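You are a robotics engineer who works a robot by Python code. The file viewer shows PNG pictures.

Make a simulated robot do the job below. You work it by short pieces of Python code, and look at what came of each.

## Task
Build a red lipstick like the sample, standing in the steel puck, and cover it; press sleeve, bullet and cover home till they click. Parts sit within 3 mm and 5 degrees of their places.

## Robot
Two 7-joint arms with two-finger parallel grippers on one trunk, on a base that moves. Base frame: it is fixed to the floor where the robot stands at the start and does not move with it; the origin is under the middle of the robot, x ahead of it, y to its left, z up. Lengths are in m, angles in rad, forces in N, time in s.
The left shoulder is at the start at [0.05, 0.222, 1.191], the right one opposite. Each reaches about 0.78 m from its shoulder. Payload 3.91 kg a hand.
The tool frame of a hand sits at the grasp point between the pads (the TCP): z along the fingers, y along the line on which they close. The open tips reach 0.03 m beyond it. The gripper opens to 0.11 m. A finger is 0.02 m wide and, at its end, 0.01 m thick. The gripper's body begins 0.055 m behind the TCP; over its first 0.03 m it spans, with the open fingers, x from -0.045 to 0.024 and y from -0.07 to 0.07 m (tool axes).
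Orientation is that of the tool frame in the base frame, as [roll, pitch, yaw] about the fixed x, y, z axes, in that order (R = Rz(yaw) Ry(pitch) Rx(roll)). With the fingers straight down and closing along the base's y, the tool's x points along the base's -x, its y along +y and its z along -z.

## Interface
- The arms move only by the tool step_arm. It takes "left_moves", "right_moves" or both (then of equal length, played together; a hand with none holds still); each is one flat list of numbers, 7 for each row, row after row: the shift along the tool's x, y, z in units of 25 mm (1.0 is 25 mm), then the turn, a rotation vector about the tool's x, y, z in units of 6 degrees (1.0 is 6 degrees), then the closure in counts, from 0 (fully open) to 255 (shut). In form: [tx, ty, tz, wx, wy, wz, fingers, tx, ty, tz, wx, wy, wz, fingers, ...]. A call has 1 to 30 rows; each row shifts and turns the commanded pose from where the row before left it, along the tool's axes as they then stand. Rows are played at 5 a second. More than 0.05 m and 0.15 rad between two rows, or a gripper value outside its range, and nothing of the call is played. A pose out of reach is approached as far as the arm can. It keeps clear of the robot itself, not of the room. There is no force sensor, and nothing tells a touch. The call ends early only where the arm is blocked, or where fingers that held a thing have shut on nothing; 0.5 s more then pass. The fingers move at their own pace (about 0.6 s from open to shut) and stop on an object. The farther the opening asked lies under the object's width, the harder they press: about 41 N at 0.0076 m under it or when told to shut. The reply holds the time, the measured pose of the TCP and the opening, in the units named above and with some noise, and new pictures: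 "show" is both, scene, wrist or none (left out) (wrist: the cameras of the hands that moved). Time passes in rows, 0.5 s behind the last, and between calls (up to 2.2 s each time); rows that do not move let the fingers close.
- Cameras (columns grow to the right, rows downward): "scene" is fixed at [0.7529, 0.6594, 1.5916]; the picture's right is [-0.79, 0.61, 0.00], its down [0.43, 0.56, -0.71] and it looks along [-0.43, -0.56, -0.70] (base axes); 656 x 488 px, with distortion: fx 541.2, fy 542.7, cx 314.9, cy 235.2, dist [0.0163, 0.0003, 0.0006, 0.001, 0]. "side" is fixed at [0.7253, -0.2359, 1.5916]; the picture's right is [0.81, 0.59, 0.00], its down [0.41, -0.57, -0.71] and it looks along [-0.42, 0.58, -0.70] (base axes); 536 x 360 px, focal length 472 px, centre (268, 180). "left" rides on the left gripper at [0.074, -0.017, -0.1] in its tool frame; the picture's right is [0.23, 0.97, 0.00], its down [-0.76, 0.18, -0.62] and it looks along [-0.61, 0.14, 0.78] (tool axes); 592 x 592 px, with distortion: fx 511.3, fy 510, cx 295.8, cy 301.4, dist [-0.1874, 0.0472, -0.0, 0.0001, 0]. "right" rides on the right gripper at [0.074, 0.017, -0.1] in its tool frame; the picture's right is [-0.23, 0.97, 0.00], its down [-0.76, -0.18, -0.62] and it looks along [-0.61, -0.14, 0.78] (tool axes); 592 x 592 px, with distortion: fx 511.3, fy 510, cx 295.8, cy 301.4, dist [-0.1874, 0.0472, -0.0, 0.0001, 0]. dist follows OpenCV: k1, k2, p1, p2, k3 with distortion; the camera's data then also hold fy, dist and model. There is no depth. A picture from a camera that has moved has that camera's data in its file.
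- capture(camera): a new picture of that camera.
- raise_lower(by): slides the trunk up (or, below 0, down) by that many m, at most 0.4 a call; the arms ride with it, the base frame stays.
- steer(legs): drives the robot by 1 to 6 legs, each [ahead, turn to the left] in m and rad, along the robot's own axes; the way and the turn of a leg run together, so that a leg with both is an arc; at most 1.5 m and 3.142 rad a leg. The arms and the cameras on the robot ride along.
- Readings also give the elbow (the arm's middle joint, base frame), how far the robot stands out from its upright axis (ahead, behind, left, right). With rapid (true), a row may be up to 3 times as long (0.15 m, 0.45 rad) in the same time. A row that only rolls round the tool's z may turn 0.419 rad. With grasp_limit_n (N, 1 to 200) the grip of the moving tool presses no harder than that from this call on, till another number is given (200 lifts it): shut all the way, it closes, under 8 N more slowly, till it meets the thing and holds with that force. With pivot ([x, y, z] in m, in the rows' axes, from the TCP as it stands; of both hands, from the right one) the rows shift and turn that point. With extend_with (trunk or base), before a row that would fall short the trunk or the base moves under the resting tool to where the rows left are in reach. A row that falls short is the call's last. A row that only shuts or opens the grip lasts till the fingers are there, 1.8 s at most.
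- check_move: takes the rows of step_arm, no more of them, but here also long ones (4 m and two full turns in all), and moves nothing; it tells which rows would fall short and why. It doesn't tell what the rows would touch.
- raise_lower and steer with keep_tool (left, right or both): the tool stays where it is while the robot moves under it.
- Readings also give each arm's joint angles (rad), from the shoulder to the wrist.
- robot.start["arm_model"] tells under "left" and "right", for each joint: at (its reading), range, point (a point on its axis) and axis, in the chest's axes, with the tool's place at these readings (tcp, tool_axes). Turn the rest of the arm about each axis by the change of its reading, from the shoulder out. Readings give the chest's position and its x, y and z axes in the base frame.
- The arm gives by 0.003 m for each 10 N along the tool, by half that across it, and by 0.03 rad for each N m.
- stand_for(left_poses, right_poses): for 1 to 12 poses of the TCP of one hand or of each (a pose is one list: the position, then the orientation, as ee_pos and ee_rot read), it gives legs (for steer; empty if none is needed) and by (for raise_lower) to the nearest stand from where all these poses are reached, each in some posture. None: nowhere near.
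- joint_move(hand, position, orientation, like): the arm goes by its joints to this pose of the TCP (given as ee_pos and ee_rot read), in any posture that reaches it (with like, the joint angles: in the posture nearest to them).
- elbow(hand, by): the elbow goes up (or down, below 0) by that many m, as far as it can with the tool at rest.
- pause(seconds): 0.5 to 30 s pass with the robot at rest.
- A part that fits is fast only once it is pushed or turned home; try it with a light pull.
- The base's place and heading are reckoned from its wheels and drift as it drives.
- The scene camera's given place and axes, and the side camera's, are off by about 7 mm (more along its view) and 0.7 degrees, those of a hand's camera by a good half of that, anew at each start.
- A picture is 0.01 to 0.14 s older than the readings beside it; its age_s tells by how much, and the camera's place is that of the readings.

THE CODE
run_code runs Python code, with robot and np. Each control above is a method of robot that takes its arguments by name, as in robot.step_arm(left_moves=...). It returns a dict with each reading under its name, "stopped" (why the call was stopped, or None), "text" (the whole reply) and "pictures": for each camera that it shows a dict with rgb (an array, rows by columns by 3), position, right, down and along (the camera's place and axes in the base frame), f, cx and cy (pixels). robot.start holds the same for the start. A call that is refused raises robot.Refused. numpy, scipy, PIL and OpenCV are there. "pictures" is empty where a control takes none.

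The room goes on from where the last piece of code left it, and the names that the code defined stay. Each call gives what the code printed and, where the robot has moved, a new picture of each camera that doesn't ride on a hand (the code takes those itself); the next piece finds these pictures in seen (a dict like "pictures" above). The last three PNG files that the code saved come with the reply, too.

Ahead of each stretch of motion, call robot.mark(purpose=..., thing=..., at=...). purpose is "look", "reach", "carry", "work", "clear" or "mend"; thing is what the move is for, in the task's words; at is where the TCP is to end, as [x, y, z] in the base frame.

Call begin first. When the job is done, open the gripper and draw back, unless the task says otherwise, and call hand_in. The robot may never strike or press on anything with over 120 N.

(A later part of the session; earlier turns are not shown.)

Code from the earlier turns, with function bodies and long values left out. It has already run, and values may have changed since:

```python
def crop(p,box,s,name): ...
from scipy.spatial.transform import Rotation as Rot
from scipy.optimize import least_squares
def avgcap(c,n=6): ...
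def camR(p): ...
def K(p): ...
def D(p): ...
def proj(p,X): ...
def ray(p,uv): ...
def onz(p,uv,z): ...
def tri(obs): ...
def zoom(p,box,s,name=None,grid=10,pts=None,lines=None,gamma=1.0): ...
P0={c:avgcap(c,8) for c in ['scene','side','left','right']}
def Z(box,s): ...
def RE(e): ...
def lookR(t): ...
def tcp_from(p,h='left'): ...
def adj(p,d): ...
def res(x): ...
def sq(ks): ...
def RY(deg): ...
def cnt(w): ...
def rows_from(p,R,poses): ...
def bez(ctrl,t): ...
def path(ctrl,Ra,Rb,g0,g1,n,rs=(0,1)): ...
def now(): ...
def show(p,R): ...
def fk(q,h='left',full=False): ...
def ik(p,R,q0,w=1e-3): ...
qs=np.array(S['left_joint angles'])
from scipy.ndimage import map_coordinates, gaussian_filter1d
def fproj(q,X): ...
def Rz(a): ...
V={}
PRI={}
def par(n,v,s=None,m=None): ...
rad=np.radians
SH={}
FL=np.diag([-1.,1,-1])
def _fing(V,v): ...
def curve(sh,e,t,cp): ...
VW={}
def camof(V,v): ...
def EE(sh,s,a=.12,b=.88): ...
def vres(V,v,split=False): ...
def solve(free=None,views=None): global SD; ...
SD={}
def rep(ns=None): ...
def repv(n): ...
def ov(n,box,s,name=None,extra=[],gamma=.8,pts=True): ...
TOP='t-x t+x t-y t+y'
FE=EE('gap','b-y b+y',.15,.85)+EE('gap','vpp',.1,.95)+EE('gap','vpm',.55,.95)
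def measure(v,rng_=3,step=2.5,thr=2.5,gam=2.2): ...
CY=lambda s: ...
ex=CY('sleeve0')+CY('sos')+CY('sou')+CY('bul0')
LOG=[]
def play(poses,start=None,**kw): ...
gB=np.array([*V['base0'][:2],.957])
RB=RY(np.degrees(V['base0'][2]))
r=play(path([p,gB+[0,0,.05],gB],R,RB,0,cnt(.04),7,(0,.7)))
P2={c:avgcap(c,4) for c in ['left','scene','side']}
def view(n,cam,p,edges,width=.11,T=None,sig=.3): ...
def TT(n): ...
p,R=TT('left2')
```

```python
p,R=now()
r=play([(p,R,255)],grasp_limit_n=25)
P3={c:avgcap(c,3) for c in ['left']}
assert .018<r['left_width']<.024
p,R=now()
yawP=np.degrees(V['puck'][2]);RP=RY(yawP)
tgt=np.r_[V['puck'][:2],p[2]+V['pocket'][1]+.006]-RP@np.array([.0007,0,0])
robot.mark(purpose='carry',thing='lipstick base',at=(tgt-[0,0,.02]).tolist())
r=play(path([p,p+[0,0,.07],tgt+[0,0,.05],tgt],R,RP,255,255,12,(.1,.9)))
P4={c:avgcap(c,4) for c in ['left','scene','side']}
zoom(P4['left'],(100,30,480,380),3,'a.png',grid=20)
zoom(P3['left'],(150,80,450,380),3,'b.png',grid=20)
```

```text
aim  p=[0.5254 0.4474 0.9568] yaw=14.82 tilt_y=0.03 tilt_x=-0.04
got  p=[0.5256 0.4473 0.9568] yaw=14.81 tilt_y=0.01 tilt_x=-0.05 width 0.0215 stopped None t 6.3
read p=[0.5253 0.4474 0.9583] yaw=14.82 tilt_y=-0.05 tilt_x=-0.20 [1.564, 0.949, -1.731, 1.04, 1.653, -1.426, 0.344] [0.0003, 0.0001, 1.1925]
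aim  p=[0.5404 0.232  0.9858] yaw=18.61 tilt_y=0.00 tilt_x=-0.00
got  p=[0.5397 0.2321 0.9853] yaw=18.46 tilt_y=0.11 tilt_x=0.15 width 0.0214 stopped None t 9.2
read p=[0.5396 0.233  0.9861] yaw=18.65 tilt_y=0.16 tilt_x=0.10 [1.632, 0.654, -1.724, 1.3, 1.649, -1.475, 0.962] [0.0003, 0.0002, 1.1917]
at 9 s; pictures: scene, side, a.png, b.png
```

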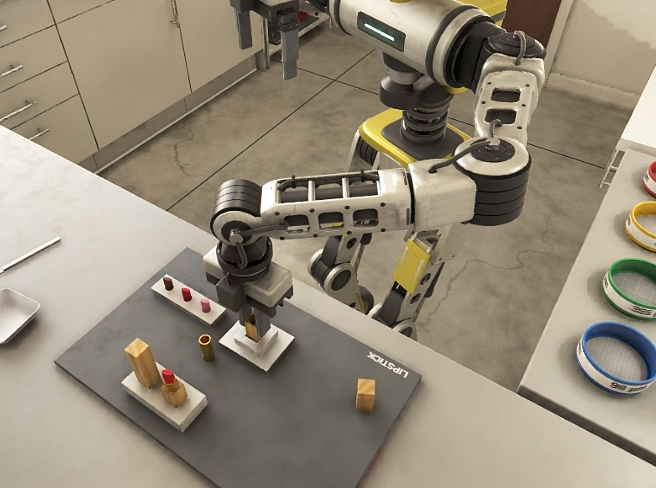

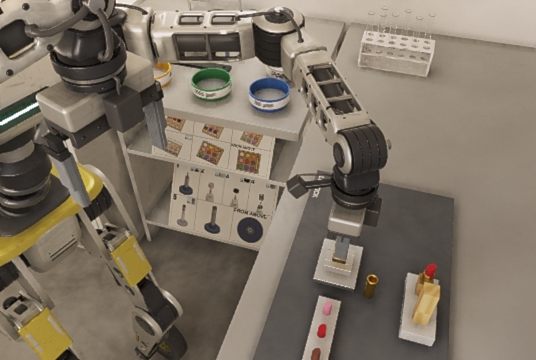

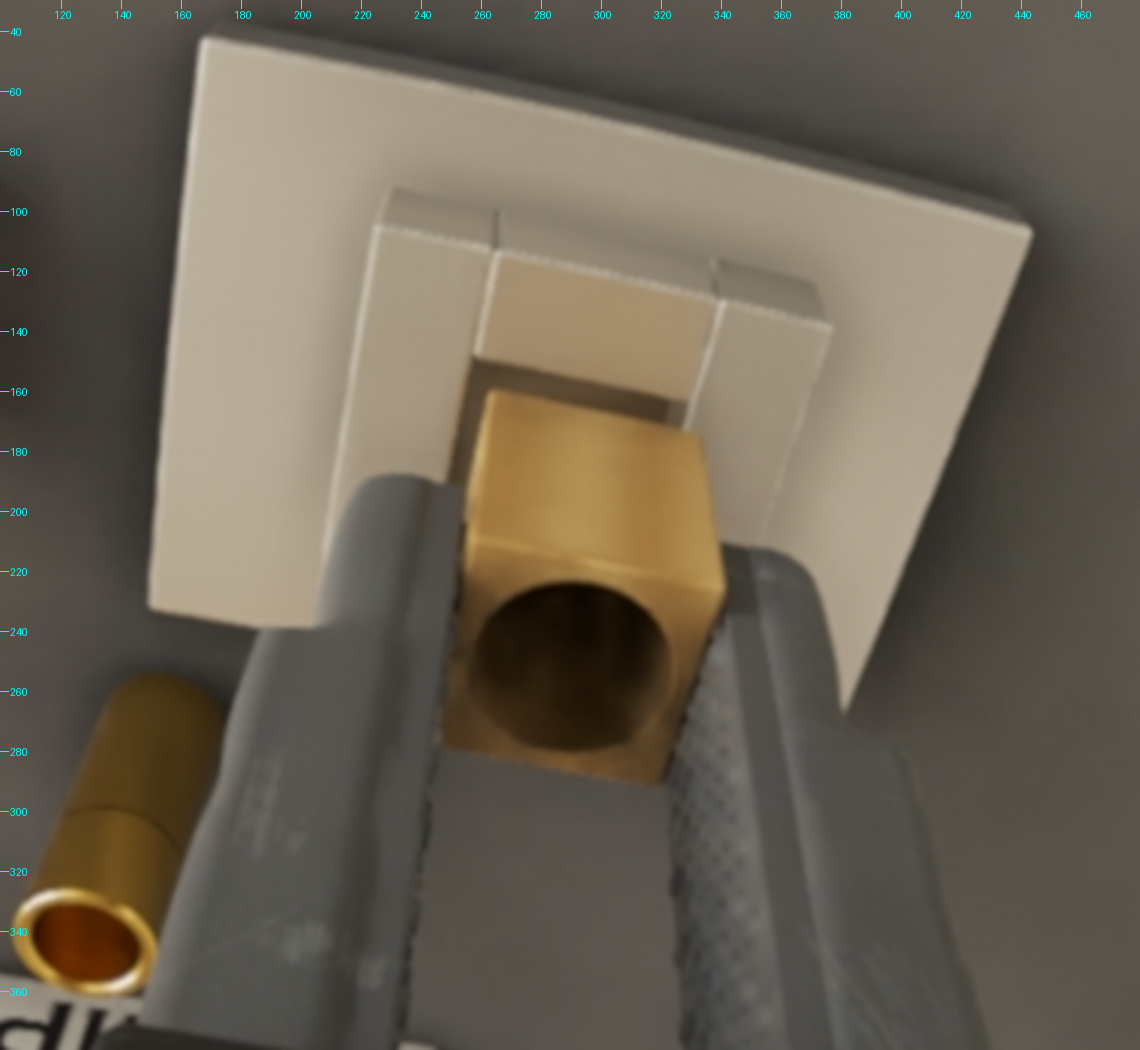

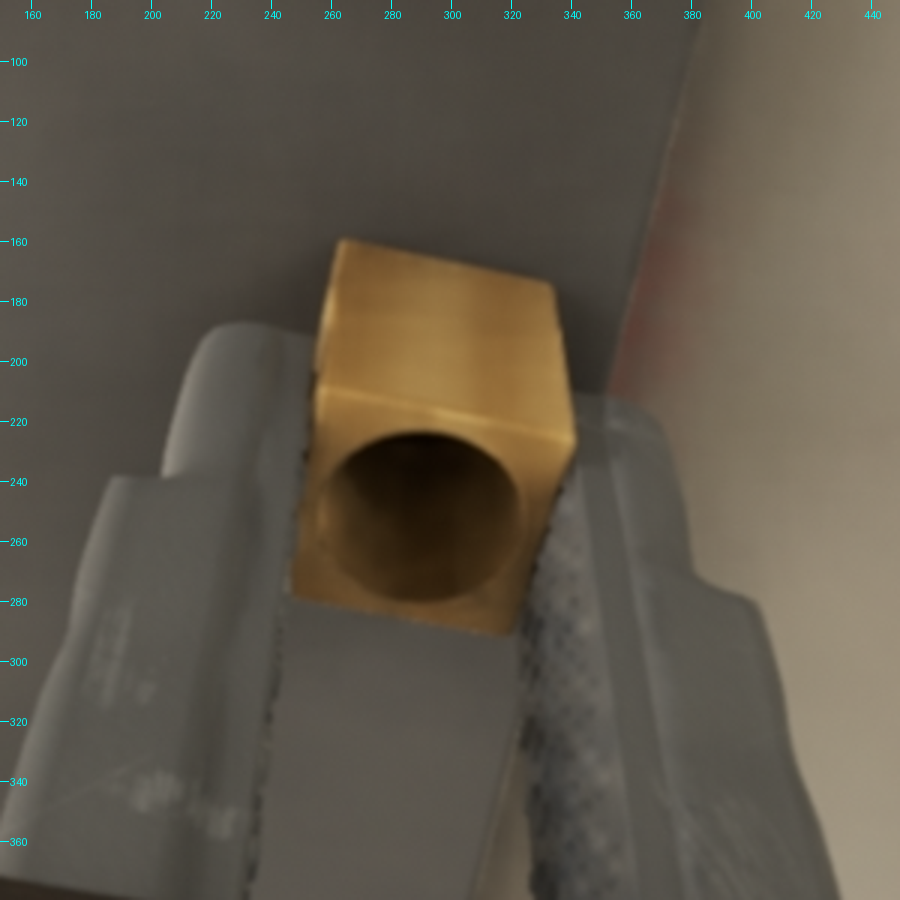

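```python
EXTRA=[]
def solve(free=None,views=None,extra=True):
    free=list(V) if free is None else free;vs=[VW[n] for n in (views or VW)]
    sz=np.cumsum([0]+[len(V[n]) for n in free])
    def f(x):
        W=dict(V);W.update({n:x[sz[i]:sz[i+1]] for i,n in enumerate(free)});r=[]
        for v in vs:
            for (sh,e,*_),d in zip(v['M'],vres(W,v)):
                d=np.sign(d)*np.sqrt(2*(np.sqrt(1+d*d)-1)); r.append(d*np.sqrt(min(1,(6 if e in('t','b') else 2.5)/len(d))))
        r+=[(W[n]-PRI[n][0])/PRI[n][1] for n in free]
        if extra: r+=[np.atleast_1d(g(W)) for g in EXTRA]
        return np.concatenate(r)
    s=least_squares(f,np.concatenate([V[n] for n in free]),x_scale=1e-3,max_nfev=10,ftol=1e-4)
    sd=np.sqrt(np.diag(np.linalg.inv(s.jac.T@s.jac)))
    for i,n in enumerate(free): V[n]=s.x[sz[i]:sz[i+1]].copy();SD[n]=sd[sz[i]:sz[i+1]]
    return s.cost
def Tof(V,n): return tcp_from(adj(VW[n]['p'],V['dv_'+n]))
def held(V,v,k):
    p,R=v['T'] if v['cam']=='left' else Tof(V,v['T0']);h=V[k]
    return p+R@h[:3],R@Rot.from_rotvec(h[3:]).as_matrix()@FL
par('hbase',[.0007,0,.0162,0,0,0],[.002,.0002,.002,.003,.01,.003])
SH['baseH']=lambda V,v:('box',*held(V,v,'hbase'),V['w'][0],V['w'][0],V['hb'][0])
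SH['holeH']=lambda V,v:('cyl',*held(V,v,'hbase'),V['rh'][0],.02)
par('ring',[.047])
SH['ring']=lambda V,v:('box',np.r_[V['puck'][:2],V['mat'][0]+V['pocket'][1]],Rz(V['puck'][2]),V['ring'][0],V['ring'][0],V['pocket'][1]-V['plate'][2])
BH=EE('baseH','t+x b-x vmp')+[('holeH','t',.3,.7),('holeH','t',-.15,.15)]
view('left3','left',P3['left'],BH+EE('baseH','vmm'),width=.0215)
V['sl'][1]=.044;V['sleeve0']=np.array([.6092,.2097])
view('left4','left',P4['left'],BH+EE('plate','t-x t-y t+y')+EE('plate','t+x',.02,.14)+EE('pocket','t-x')+EE('pocket','t-y',.1,.55)+[('sleeve0','b',.35,.65),('sleeve0','s+',.15,.9),('slin0','t',0,.97)],width=.0215)
VW['scene0']['edges']+=[('sleeve0','s+',.25,.9),('sleeve0','s-',.25,.65),('slin0','t',0,.97)]
VW['side0']['edges']+=[('sleeve0','s+',.25,.9),('slin0','t',0,.97)]
VW['left0']['edges']+=[('sleeve0','s+',.3,.9),('sleeve0','s-',.3,.9)]
def ex1(W):
    v=VW['left3'];v['T']=Tof(W,'left3');c,R=held(W,v,'hbase');return np.r_[(c[2]-W['mat'][0]-W['hb'][0])/1e-4,R[:2,2]/.004]
EXTRA.append(ex1)
for n in['left3','left4']: measure(VW[n],5)
solve(['hbase','dv_left3','dv_left4','sl','sleeve0'],['left3','left4'])
for n in VW: measure(VW[n],2)
print(solve());rep(list(V));repv('left3');repv('left4')
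def rel(n,k,h,tgt):
    v=VW[n];v['T']=Tof(V,n);c,R=held(V,v,k);b=c-R[:,2]*h;Rm=Rz(V['puck'][2])
    print('bottom - target, mat axes, mm',1e3*Rm.T@(b-tgt),'tilt deg',np.degrees(Rm.T@R[:,2])[:2],'yaw off',np.degrees(np.arctan2(R[1,0],R[0,0])-V['puck'][2]))
    return b-tgt,R
e,Rh=rel('left4','hbase',V['hb'][0],SH['pocket'](V,None)[1])
ov('left4',(100,30,480,380),3,'a.png',EE('ring',TOP,0,1)+EE('pocket',TOP,0,1))
```

```text
185.35593270917738
cam_scene [-0.0019 -0.0027 -0.0007 -0.0042  0.0044  0.0017] +- [0.0019 0.0021 0.0015 0.0025 0.0024 0.0017]
cam_side [-0.0006 -0.0032 -0.0004 -0.0029 -0.0044 -0.002 ] +- [0.002  0.0023 0.0018 0.0024 0.0022 0.0021]
cam_left [ 0.0009 -0.0007  0.0044 -0.0019 -0.0042 -0.0003] +- [0.0002 0.0008 0.001  0.0017 0.0013 0.0009]
cam_right [-0.0009 -0.0003  0.0008 -0.0007  0.002   0.0006] +- [0.0017 0.0017 0.0033 0.0033 0.0033 0.0033]
mat [0.9089] +- [0.0013]
w [0.0219] +- [0.0001]
hb [0.0313] +- [0.0002]
hc [0.045] +- [0.0003]
rh [0.0089] +- [0.]
base0 [0.5249 0.4471 0.2608] +- [0.0006 0.0004 0.0043]
cover0 [0.4768 0.4037 0.8271] +- [0.0006 0.0003 0.0092]
puck [0.5398 0.2312 0.3259] +- [0.0006 0.0004 0.002 ]
plate [0.0697 0.0899 0.0088] +- [0.0002 0.0002 0.0003]
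pocket [0.0233 0.0229] +- [0.0001 0.0003]
fing [0.0101 0.0299 0.001 ] +- [0.0005 0.0012 0.0001]
matc [0.6455 0.5079 0.2779 0.4561] +- [0.0009 0.0007 0.0008 0.001 ]
dv_left0 [-0.0001  0.0001 -0.0006  0.0002  0.0027  0.0001] +- [0.0004 0.0005 0.0004 0.0014 0.0012 0.0013]
dv_left1 [-0.0005 -0.0002  0.0001 -0.0005  0.0015  0.0006] +- [0.0004 0.0004 0.0004 0.0015 0.0016 0.0016]
sleeve0 [0.6095 0.2092] +- [0.0007 0.0004]
sl [0.0083 0.0447 0.0065] +- [0.0001 0.0002 0.0001]
samp [0.6884 0.2288 0.0212] +- [0.0008 0.0005 0.0005]
sc [0.6964 0.2053 0.0784] +- [0.0008 0.0006 0.0006]
so [0.6806 0.2524 0.052  0.068 ] +- [0.0008 0.0006 0.02   0.02  ]
rack [0.5845 0.0987 0.0361 0.1299 0.0096] +- [0.0008 0.0006 0.0003 0.0006 0.0005]
bul0 [0.5854 0.0991 0.3246 0.029 ] +- [0.02 0.02 0.3  0.02]
bul [0.006 0.6  ] +- [0.002 0.5  ]
soyaw [0.3246] +- [0.5]
dv_right0 [-0.     -0.      0.     -0.0001  0.0004  0.0001] +- [0.0005 0.0005 0.0005 0.0019 0.0019 0.0019]
dv_left2 [ 0.0002  0.     -0.0001  0.0001 -0.0017 -0.0007] +- [0.0004 0.0003 0.0004 0.0016 0.0018 0.0018]
hbase [ 0.0009 -0.0002  0.016   0.0019 -0.0049 -0.0024] +- [0.0005 0.0001 0.0012 0.002  0.0025 0.0027]
ring [0.047] +- [0.02]
dv_left3 [ 0.     -0.0003  0.0004 -0.0012 -0.0006 -0.0005] +- [0.0005 0.0004 0.0004 0.0018 0.0019 0.0019]
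dv_left4 [ 0.0004  0.0004  0.0003  0.0008 -0.0011  0.0001] +- [0.0004 0.0004 0.0004 0.0016 0.0015 0.0015]
left3 baseH.t+x:+0.21/0.22 baseH.b-x:+0.01/0.08 baseH.vmp:+0.05/0.18 holeH.t:-0.07/0.29 holeH.t:-0.36/0.51 baseH.vmm:+1.01/0.96
left4 baseH.t+x:+0.16/0.40 baseH.b-x:+0.11/0.09 baseH.vmp:+0.77/0.50 holeH.t:-0.06/0.32 holeH.t:-0.41/0.46 plate.t-x:-0.04/0.14 plate.t-y:+0.14/0.12 plate.t+y:+0.05/0.09 plate.t+x:+0.02/0.09 pocket.t-x:+0.05/0.09 pocket.t-y:-0.20/0.12 sleeve0.b:+0.03/0.39 sleeve0.s+:+0.15/0.40 slin0.t:-0.13/0.50
bottom - target, mat axes, mm [-0.1206  1.4672  6.29  ] tilt deg [-0.2535 -0.1247] yaw off -0.029944351285912347
at 9 s; pictures: a.png
```

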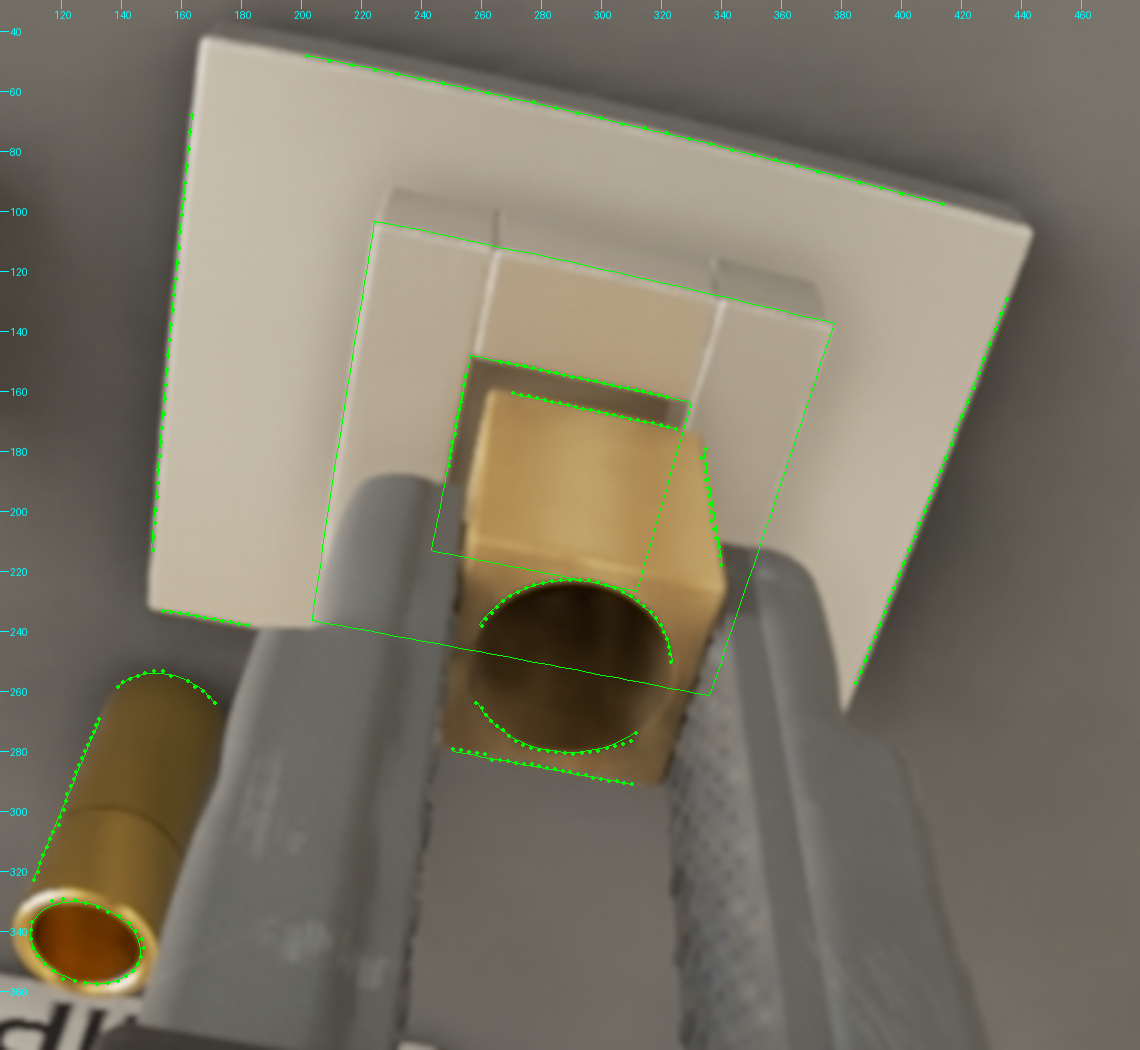

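```python
p,R=now()
d=-e+[0,0,.0013]
r=play([(p+d*[1,1,.5],R,255),(p+d,R,255)])
def quick(n,edges,width,free=[],rng_=5):
    pic=avgcap('left',3);view(n,'left',pic,edges,width=width)
    measure(VW[n],rng_);solve(['dv_'+n]+free,[n],False);measure(VW[n],2);solve(['dv_'+n]+free,[n],False);repv(n);print(show(*Tof(V,n)))
PK=EE('plate','t-x t-y t+y')
quick('left5',BH+PK+EE('plate','t+x',.02,.12),.0215)
e,Rh=rel('left5','hbase',V['hb'][0],SH['pocket'](V,None)[1])
zoom(VW['left5']['p'],(200,100,400,300),5,'a.png',grid=20)
```

```text
aim  p=[0.5403 0.2308 0.9803] yaw=18.46 tilt_y=0.11 tilt_x=0.15
got  p=[0.5403 0.2319 0.9803] yaw=19.00 tilt_y=0.14 tilt_x=0.12 width 0.0214 stopped None t 9.9
read p=[0.5408 0.2312 0.9817] yaw=19.00 tilt_y=0.21 tilt_x=0.27 [1.621, 0.649, -1.726, 1.295, 1.644, -1.466, 0.972] [-0.0001, 0.0004, 1.1898]
left5 baseH.t+x:+0.20/0.37 baseH.b-x:-0.10/0.09 baseH.vmp:+0.70/0.81 holeH.t:-0.05/0.30 holeH.t:-0.30/0.47 plate.t-x:+0.00/0.15 plate.t-y:+0.11/0.13 plate.t+y:-0.10/0.07 plate.t+x:+0.01/0.05
p=[0.5405 0.2312 0.9806] yaw=18.91 tilt_y=0.13 tilt_x=0.07
bottom - target, mat axes, mm [-0.2158 -0.3664  1.5508] tilt deg [-0.1817 -0.0036] yaw off 0.37871011538989047
at 10 s; pictures: scene, side, a.png
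```

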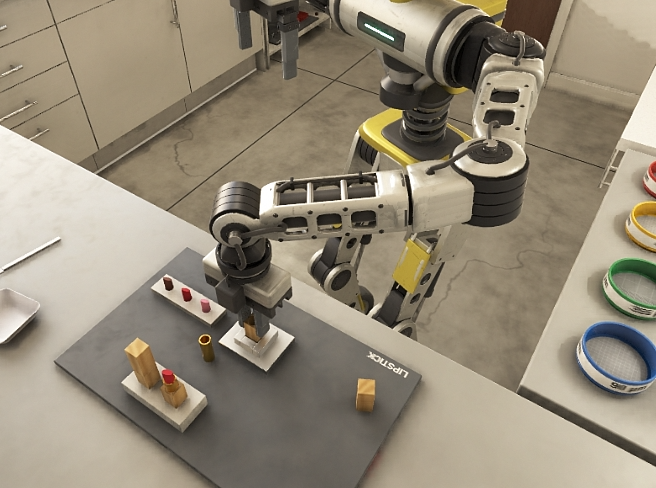

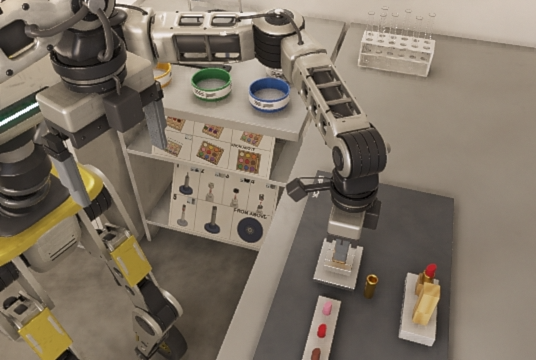

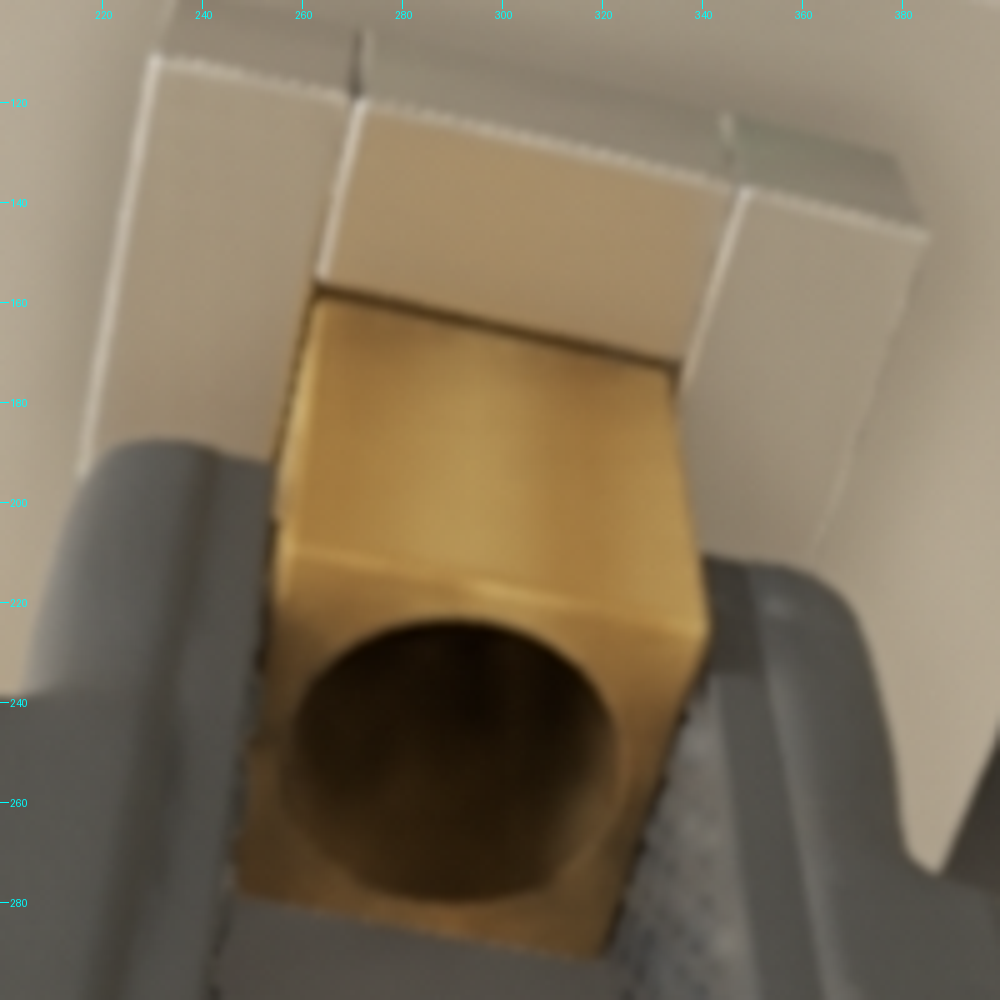

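```python
p,R=Tof(V,'left5')
c=-e*[.7,.7,0]
robot.mark(purpose='carry',thing='lipstick base',at=(p+c-[0,0,.016]).tolist())
r=play([(p+c-[0,0,z],R,255) for z in(.001,.003,.007,.012,.015,.016)],start=(p,R))
quick('left6',EE('baseH','t+x')+BH[3:]+PK+EE('plate','t+x',.02,.1),.0215,rng_=6)
e,Rh=rel('left6','hbase',V['hb'][0],SH['pocket'](V,None)[1])
ov('left6',(100,30,480,380),3,'a.png')
```

```text
aim  p=[0.5405 0.2315 0.9646] yaw=18.91 tilt_y=0.13 tilt_x=0.07
got  p=[0.5405 0.2312 0.9672] yaw=18.88 tilt_y=0.10 tilt_x=0.07 width 0.0214 stopped None t 11.3
read p=[0.5413 0.2311 0.9671] yaw=19.00 tilt_y=0.21 tilt_x=0.27 [1.593, 0.646, -1.728, 1.288, 1.628, -1.442, 0.97] [-0.0004, 0.0003, 1.1899]
left6 baseH.t+x:+1.10/1.24 holeH.t:-0.10/0.29 holeH.t:-0.30/0.46 plate.t-x:+0.05/0.17 plate.t-y:-0.00/0.09 plate.t+y:+0.01/0.18 plate.t+x:-0.01/0.08
p=[0.5404 0.2311 0.9666] yaw=18.88 tilt_y=0.14 tilt_x=0.06
bottom - target, mat axes, mm [ -0.2555  -0.4249 -12.4866] tilt deg [-0.1652  0.0029] yaw off 0.3495769123189179
at 11 s; pictures: scene, side, a.png
```

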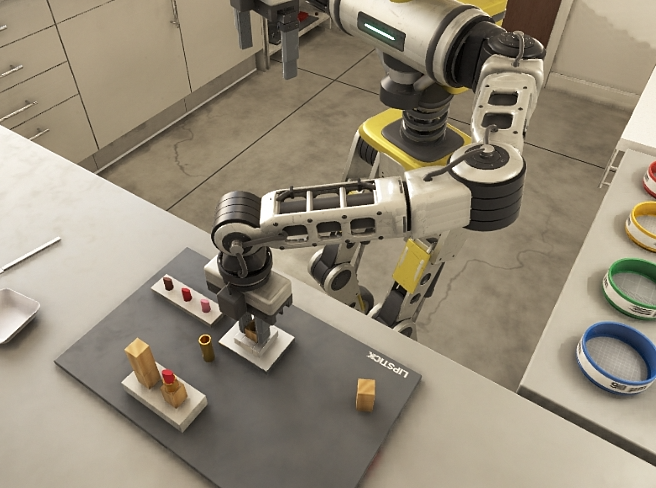

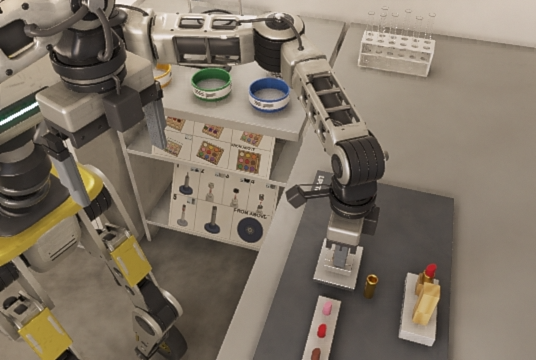

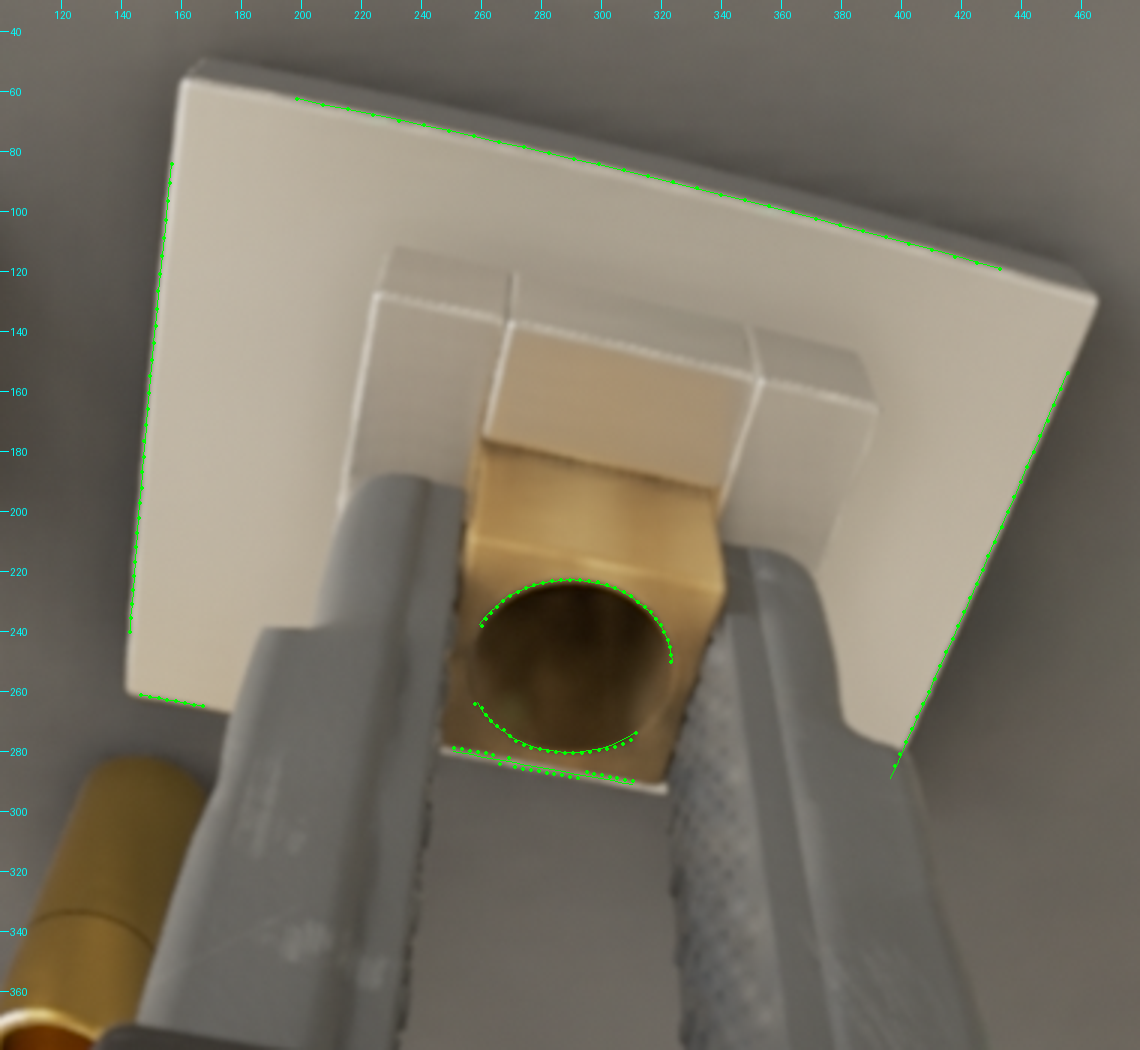

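```python
q=camof(V,VW['left6'])
im=zoom(VW['left6']['p'],(210,95,410,235),6,'a.png',grid=10,gamma=1.6)
ov('left6',(210,95,410,235),6,'b.png',EE('ring',TOP+' b-x vmm vmp',0,1)+EE('pocket',TOP,0,1)+EE('baseH',TOP+' vmm vmp',0,1),gamma=1.4,pts=False)
ov('left6',(140,35,480,145),4,'c.png',EE('plate',TOP+' b-x vmm vmp',0,1),gamma=.8,pts=False)
print(show(*now()))
```

```text
p=[0.5405 0.2312 0.9672] yaw=18.88 tilt_y=0.10 tilt_x=0.07
at 11 s; pictures: a.png, b.png, c.png
```

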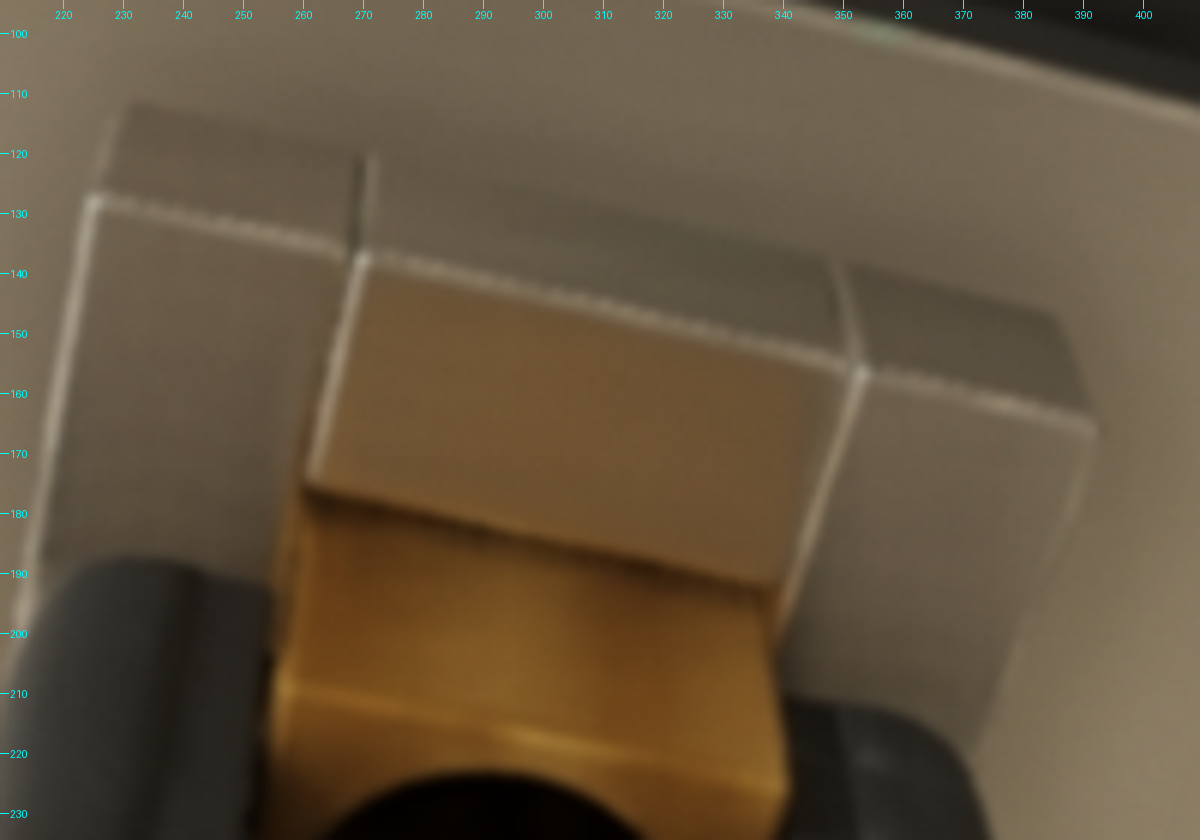

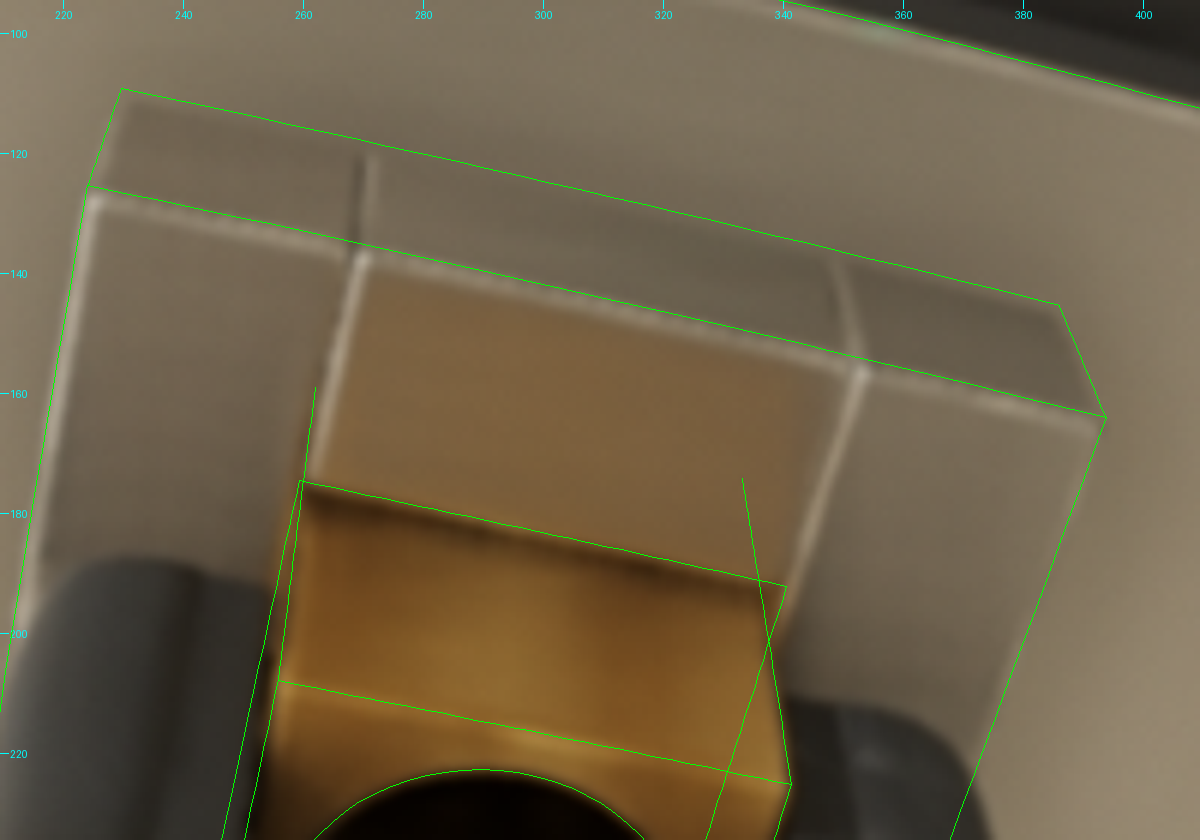

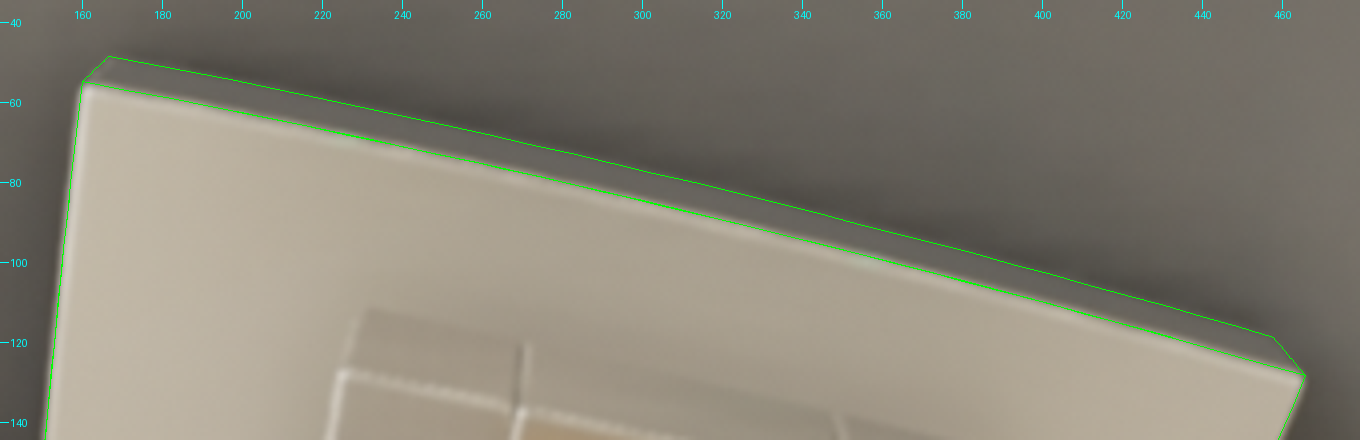

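```python
p,R=Tof(V,'left6');p=p-[0,0,.002]
robot.mark(purpose='clear',thing='lipstick base',at=(p+[0,0,.002]).tolist())
r=play([(p+[0,0,.0015],R,cnt(.036))],start=(p,R))
P7=avgcap('left',3);w7=r['left_width']
p,R=now();RP=RY(np.degrees(V['puck'][2]))
gS=np.r_[V['sleeve0'],.9705]
robot.mark(purpose='reach',thing='sleeve',at=gS.tolist())
t=gS+[0,0,.025]
r=play(path([p,p+[0,0,.06],t+[0,0,.03],t],R,RP,cnt(.036),cnt(.036),8))
P8={c:avgcap(c,4) for c in ['left','scene','side']};w8=r['left_width']
zoom(P8['left'],(0,0,592,480),2,'a.png',grid=50)
zoom(P7,(100,30,480,380),3,'b.png',grid=20)
```

```text
aim  p=[0.5404 0.2311 0.9661] yaw=18.88 tilt_y=0.14 tilt_x=0.06
got  p=[0.5403 0.2315 0.9646] yaw=19.01 tilt_y=0.14 tilt_x=0.15 width 0.0356 stopped None t 12.0
read p=[0.5411 0.23   0.9657] yaw=19.00 tilt_y=0.21 tilt_x=0.27 [1.592, 0.642, -1.728, 1.285, 1.628, -1.442, 0.969] [-0.0002, 0.0004, 1.1898]
aim  p=[0.6095 0.2092 0.9955] yaw=18.67 tilt_y=0.00 tilt_x=-0.00
got  p=[0.6106 0.2096 0.9966] yaw=18.51 tilt_y=-0.14 tilt_x=-0.01 width 0.0356 stopped None t 14.0
read p=[0.6096 0.2092 0.9981] yaw=18.48 tilt_y=-0.28 tilt_x=0.06 [1.63, 0.344, -1.731, 0.756, 1.71, -1.511, 0.726] [-0.0006, -0.0001, 1.1868]
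at 14 s; pictures: scene, side, a.png, b.png
```

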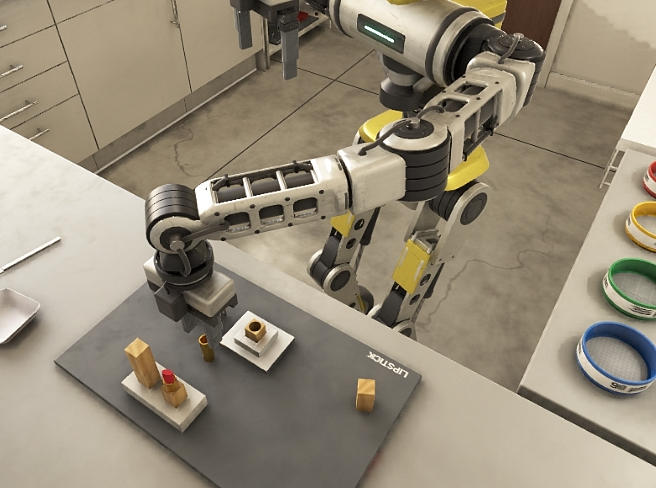

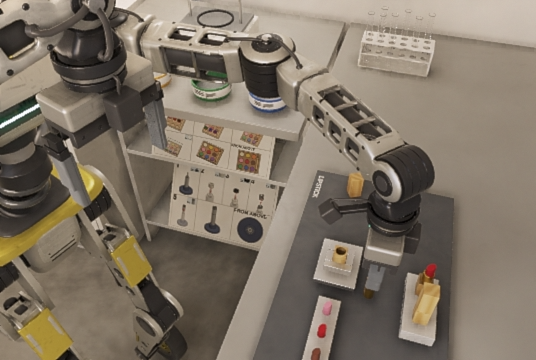

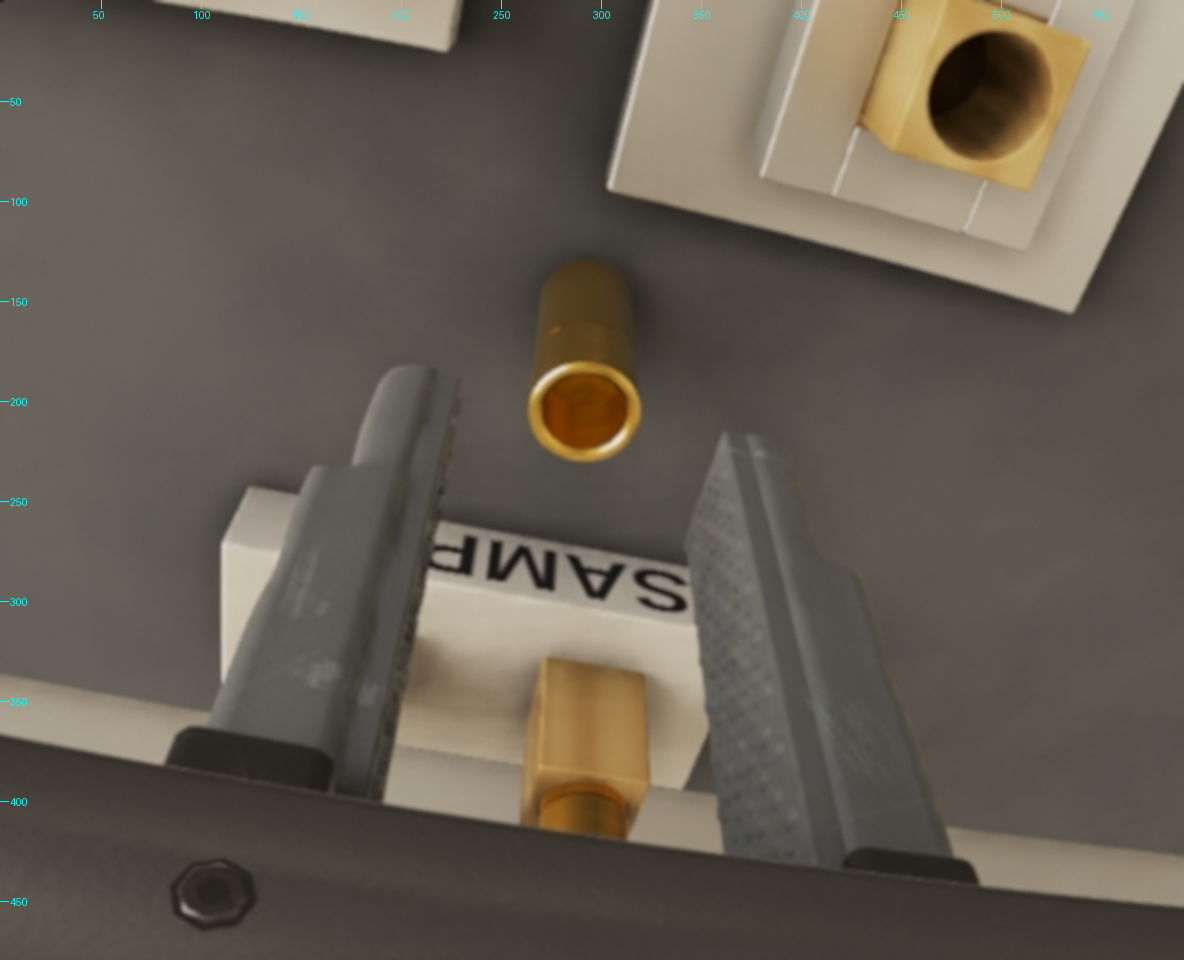

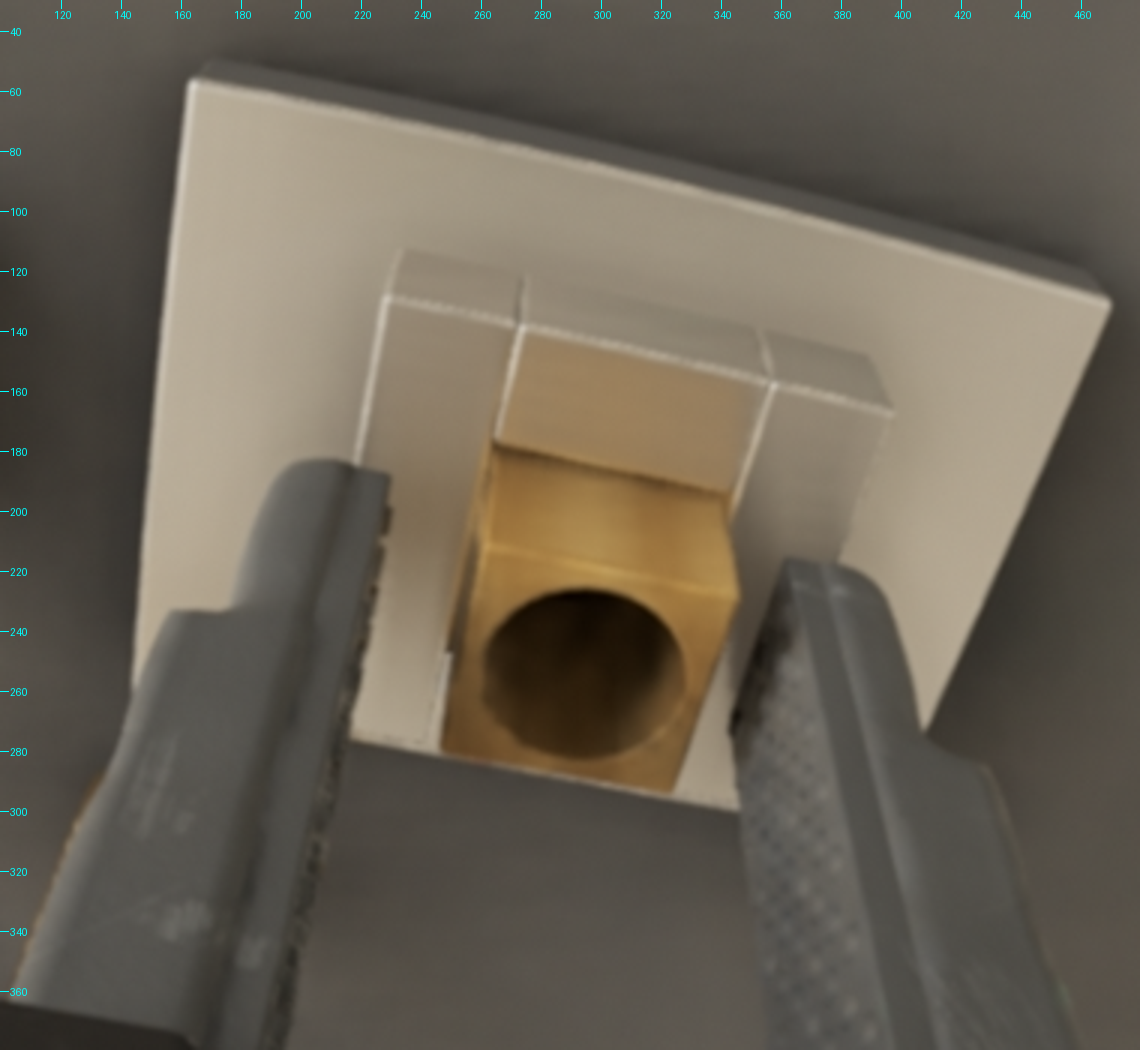

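```python
par('base1',[0,0,0,.0005],[.0004,.0004,.015,.001]) # offset in pocket (mat axes), yaw, extra height
def b1(V): return np.r_[V['puck'][:2],V['mat'][0]+V['plate'][2]+V['hb'][0]+V['base1'][3]]+Rz(V['puck'][2])@np.r_[V['base1'][:2],0]
PRI['base1']=(np.zeros(4),np.array([.0003,.0003,.015,.0003]))
SH['base1']=lambda V,v:('box',b1(V),Rz(V['puck'][2]+V['base1'][2]),V['w'][0],V['w'][0],V['hb'][0]-.014)
SH['hole1']=lambda V,v:('cyl',b1(V),Rz(V['puck'][2]),V['rh'][0],.025)
view('left7','left',P7,EE('plate','t-x')+EE('plate','t-y t+y',.1,.7)+EE('base1','t+x t+y')+[('hole1','t',.25,.75),('hole1','t',-.2,.15)]+EE('pocket','t-x'),width=w7)
view('left8','left',P8['left'],EE('plate','t+x')+EE('plate','t-y t+y',.5,.95)+EE('base1','t+x t+y t-x')+[('hole1','t',0,.97),('sleeve0','t',0,.97),('slin0','t',0,.97),('sleeve0','s+',.15,.9),('sleeve0','s-',.15,.9),('sleeve0','b',.35,.65)]+EE('samp','t-y',.05,.6)+EE('samp','b-x',.45,.8)+EE('sob','b-x vmp')+EE('rack','t+x',.7,.97),width=w8)
view('scene8','scene',P8['scene'],EE('base1','t-x t-y')+[('hole1','t',0,.97)])
view('side8','side',P8['side'],EE('base1','t-x t+y t+x')+[('hole1','t',0,.97)])
VW['left6']['edges']=[e for e in VW['left6']['edges'] if e[:2] not in[('baseH','t+x'),('plate','t+y')]]+EE('plate','t+y',.1,.75)
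for n in V:
    if n.startswith('dv_'): PRI[n]=(np.zeros(6),np.array([6e-4]*3+[1.5e-3]*3))
for n in['left7','left8']:
    measure(VW[n],6);solve(['dv_'+n],[n],False)
for n in VW: measure(VW[n],2)
import time;t0=time.time()
print(solve(),time.time()-t0);rep(list(V));repv('left7');repv('left8');repv('scene8');repv('side8')
ov('left8',(200,0,592,260),3,'a.png')
zoom(P8['left'],(240,120,350,240),8,'b.png')
```

```text
288.081254163272 9.855823278427124
cam_scene [-0.0018 -0.0019 -0.0008 -0.0052  0.0044  0.0028] +- [0.0018 0.002  0.0014 0.0023 0.0022 0.0014]
cam_side [-0.0004 -0.003  -0.0002 -0.0034 -0.0042 -0.0016] +- [0.0018 0.0019 0.0015 0.002  0.0019 0.0017]
cam_left [ 0.001  -0.0004  0.0042 -0.0036 -0.0037 -0.0004] +- [0.0002 0.0008 0.001  0.0014 0.0011 0.0008]
cam_right [-0.0008 -0.0004  0.0009 -0.0009  0.0018  0.0006] +- [0.0017 0.0017 0.0033 0.0032 0.0032 0.0032]
mat [0.9088] +- [0.0012]
w [0.0219] +- [0.0001]
hb [0.0316] +- [0.0001]
hc [0.0451] +- [0.0002]
rh [0.0089] +- [0.]
base0 [0.5246 0.4474 0.2606] +- [0.0006 0.0004 0.0042]
cover0 [0.4766 0.4039 0.8288] +- [0.0005 0.0003 0.0092]
puck [0.5396 0.2315 0.3262] +- [0.0005 0.0003 0.0014]
plate [0.0697 0.0899 0.009 ] +- [0.0001 0.0002 0.0002]
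pocket [0.0233 0.0231] +- [0.0001 0.0002]
fing [0.0101 0.0298 0.001 ] +- [0.0005 0.0012 0.0001]
matc [0.6452 0.5083 0.2779 0.4562] +- [0.0008 0.0007 0.0007 0.001 ]
dv_left0 [-0.0003  0.0003 -0.0007  0.0007  0.0013  0.0005] +- [0.0005 0.0005 0.0005 0.0011 0.001  0.001 ]
dv_left1 [-0.0004 -0.0001  0.0002 -0.0003  0.0003  0.0004] +- [0.0004 0.0004 0.0004 0.0013 0.0013 0.0013]
sleeve0 [0.6094 0.2096] +- [0.0006 0.0003]
sl [0.0084 0.0446 0.0067] +- [0.     0.0002 0.    ]
samp [0.6881 0.2293 0.0211] +- [0.0006 0.0004 0.0003]
sc [0.6963 0.2057 0.0783] +- [0.0006 0.0005 0.0005]
so [0.6804 0.2528 0.052  0.068 ] +- [0.0006 0.0004 0.02   0.02  ]
rack [0.5844 0.099  0.0361 0.1299 0.0097] +- [0.0006 0.0005 0.0002 0.0006 0.0004]
bul0 [0.5854 0.0991 0.3246 0.029 ] +- [0.02 0.02 0.3  0.02]
bul [0.006 0.6  ] +- [0.002 0.5  ]
soyaw [0.3246] +- [0.5]
dv_right0 [-0.0001 -0.      0.     -0.0001  0.0002  0.0001] +- [0.0006 0.0006 0.0006 0.0015 0.0015 0.0015]
dv_left2 [ 0.0006  0.0001 -0.0003 -0.0002 -0.0013 -0.0004] +- [0.0003 0.0003 0.0004 0.0013 0.0014 0.0014]
hbase [ 0.0009 -0.0001  0.016   0.0021 -0.0063 -0.0021] +- [0.0005 0.0001 0.0012 0.0019 0.0021 0.0026]
ring [0.047] +- [0.02]
dv_left3 [ 0.     -0.0002  0.0003 -0.0008 -0.0004 -0.0003] +- [0.0006 0.0005 0.0005 0.0014 0.0015 0.0015]
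dv_left4 [ 0.0008  0.0005  0.0005  0.0005 -0.001   0.0006] +- [0.0003 0.0003 0.0003 0.0012 0.0012 0.001 ]
dv_left5 [-0.0003  0.     -0.0002  0.0002  0.0006 -0.0002] +- [0.0003 0.0003 0.0003 0.0014 0.0013 0.0012]
dv_left6 [ 0.0003 -0.0005  0.0007 -0.0001 -0.0003  0.0005] +- [0.0003 0.0003 0.0003 0.0014 0.0013 0.0012]
base1 [ 0.0001 -0.0002  0.0042  0.0006] +- [0.0001 0.0001 0.0069 0.0002]
dv_left7 [-0.0009  0.0003 -0.0001 -0.0001  0.0012  0.    ] +- [0.0003 0.0003 0.0003 0.0014 0.0013 0.0012]
dv_left8 [ 0.0001 -0.0003 -0.0003 -0.0007  0.0002 -0.0013] +- [0.0003 0.0003 0.0003 0.0012 0.0011 0.001 ]
left7 plate.t-x:+0.20/0.16 plate.t-y:+0.25/0.09 plate.t+y:-0.16/0.08 base1.t+x:-0.97/0.10 base1.t+y:+0.43/0.60 hole1.t:-0.17/0.22 hole1.t:-0.06/0.40 pocket.t-x:-0.05/0.16
left8 plate.t+x:-0.09/0.09 plate.t-y:-0.05/0.09 plate.t+y:-0.01/0.06 base1.t+x:+0.45/0.52 base1.t+y:+0.31/0.60 base1.t-x:+0.29/0.18 hole1.t:+0.48/0.40 sleeve0.t:-0.05/0.68 slin0.t:-0.18/0.48 sleeve0.s+:+0.13/0.14 sleeve0.s-:-0.16/0.69 sleeve0.b:+0.08/0.25 samp.t-y:+0.06/0.01 samp.b-x:+0.03/0.06 sob.b-x:+0.03/0.15 sob.vmp:-0.05/0.81 rack.t+x:-0.01/0.09
scene8 base1.t-x:-0.68/0.64 base1.t-y:+0.69/0.67 hole1.t:+0.10/0.19
side8 base1.t-x:+0.10/0.85 base1.t+y:+0.08/0.42 base1.t+x:-0.10/1.06 hole1.t:+0.24/0.20
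at 14 s; pictures: a.png, b.png
```

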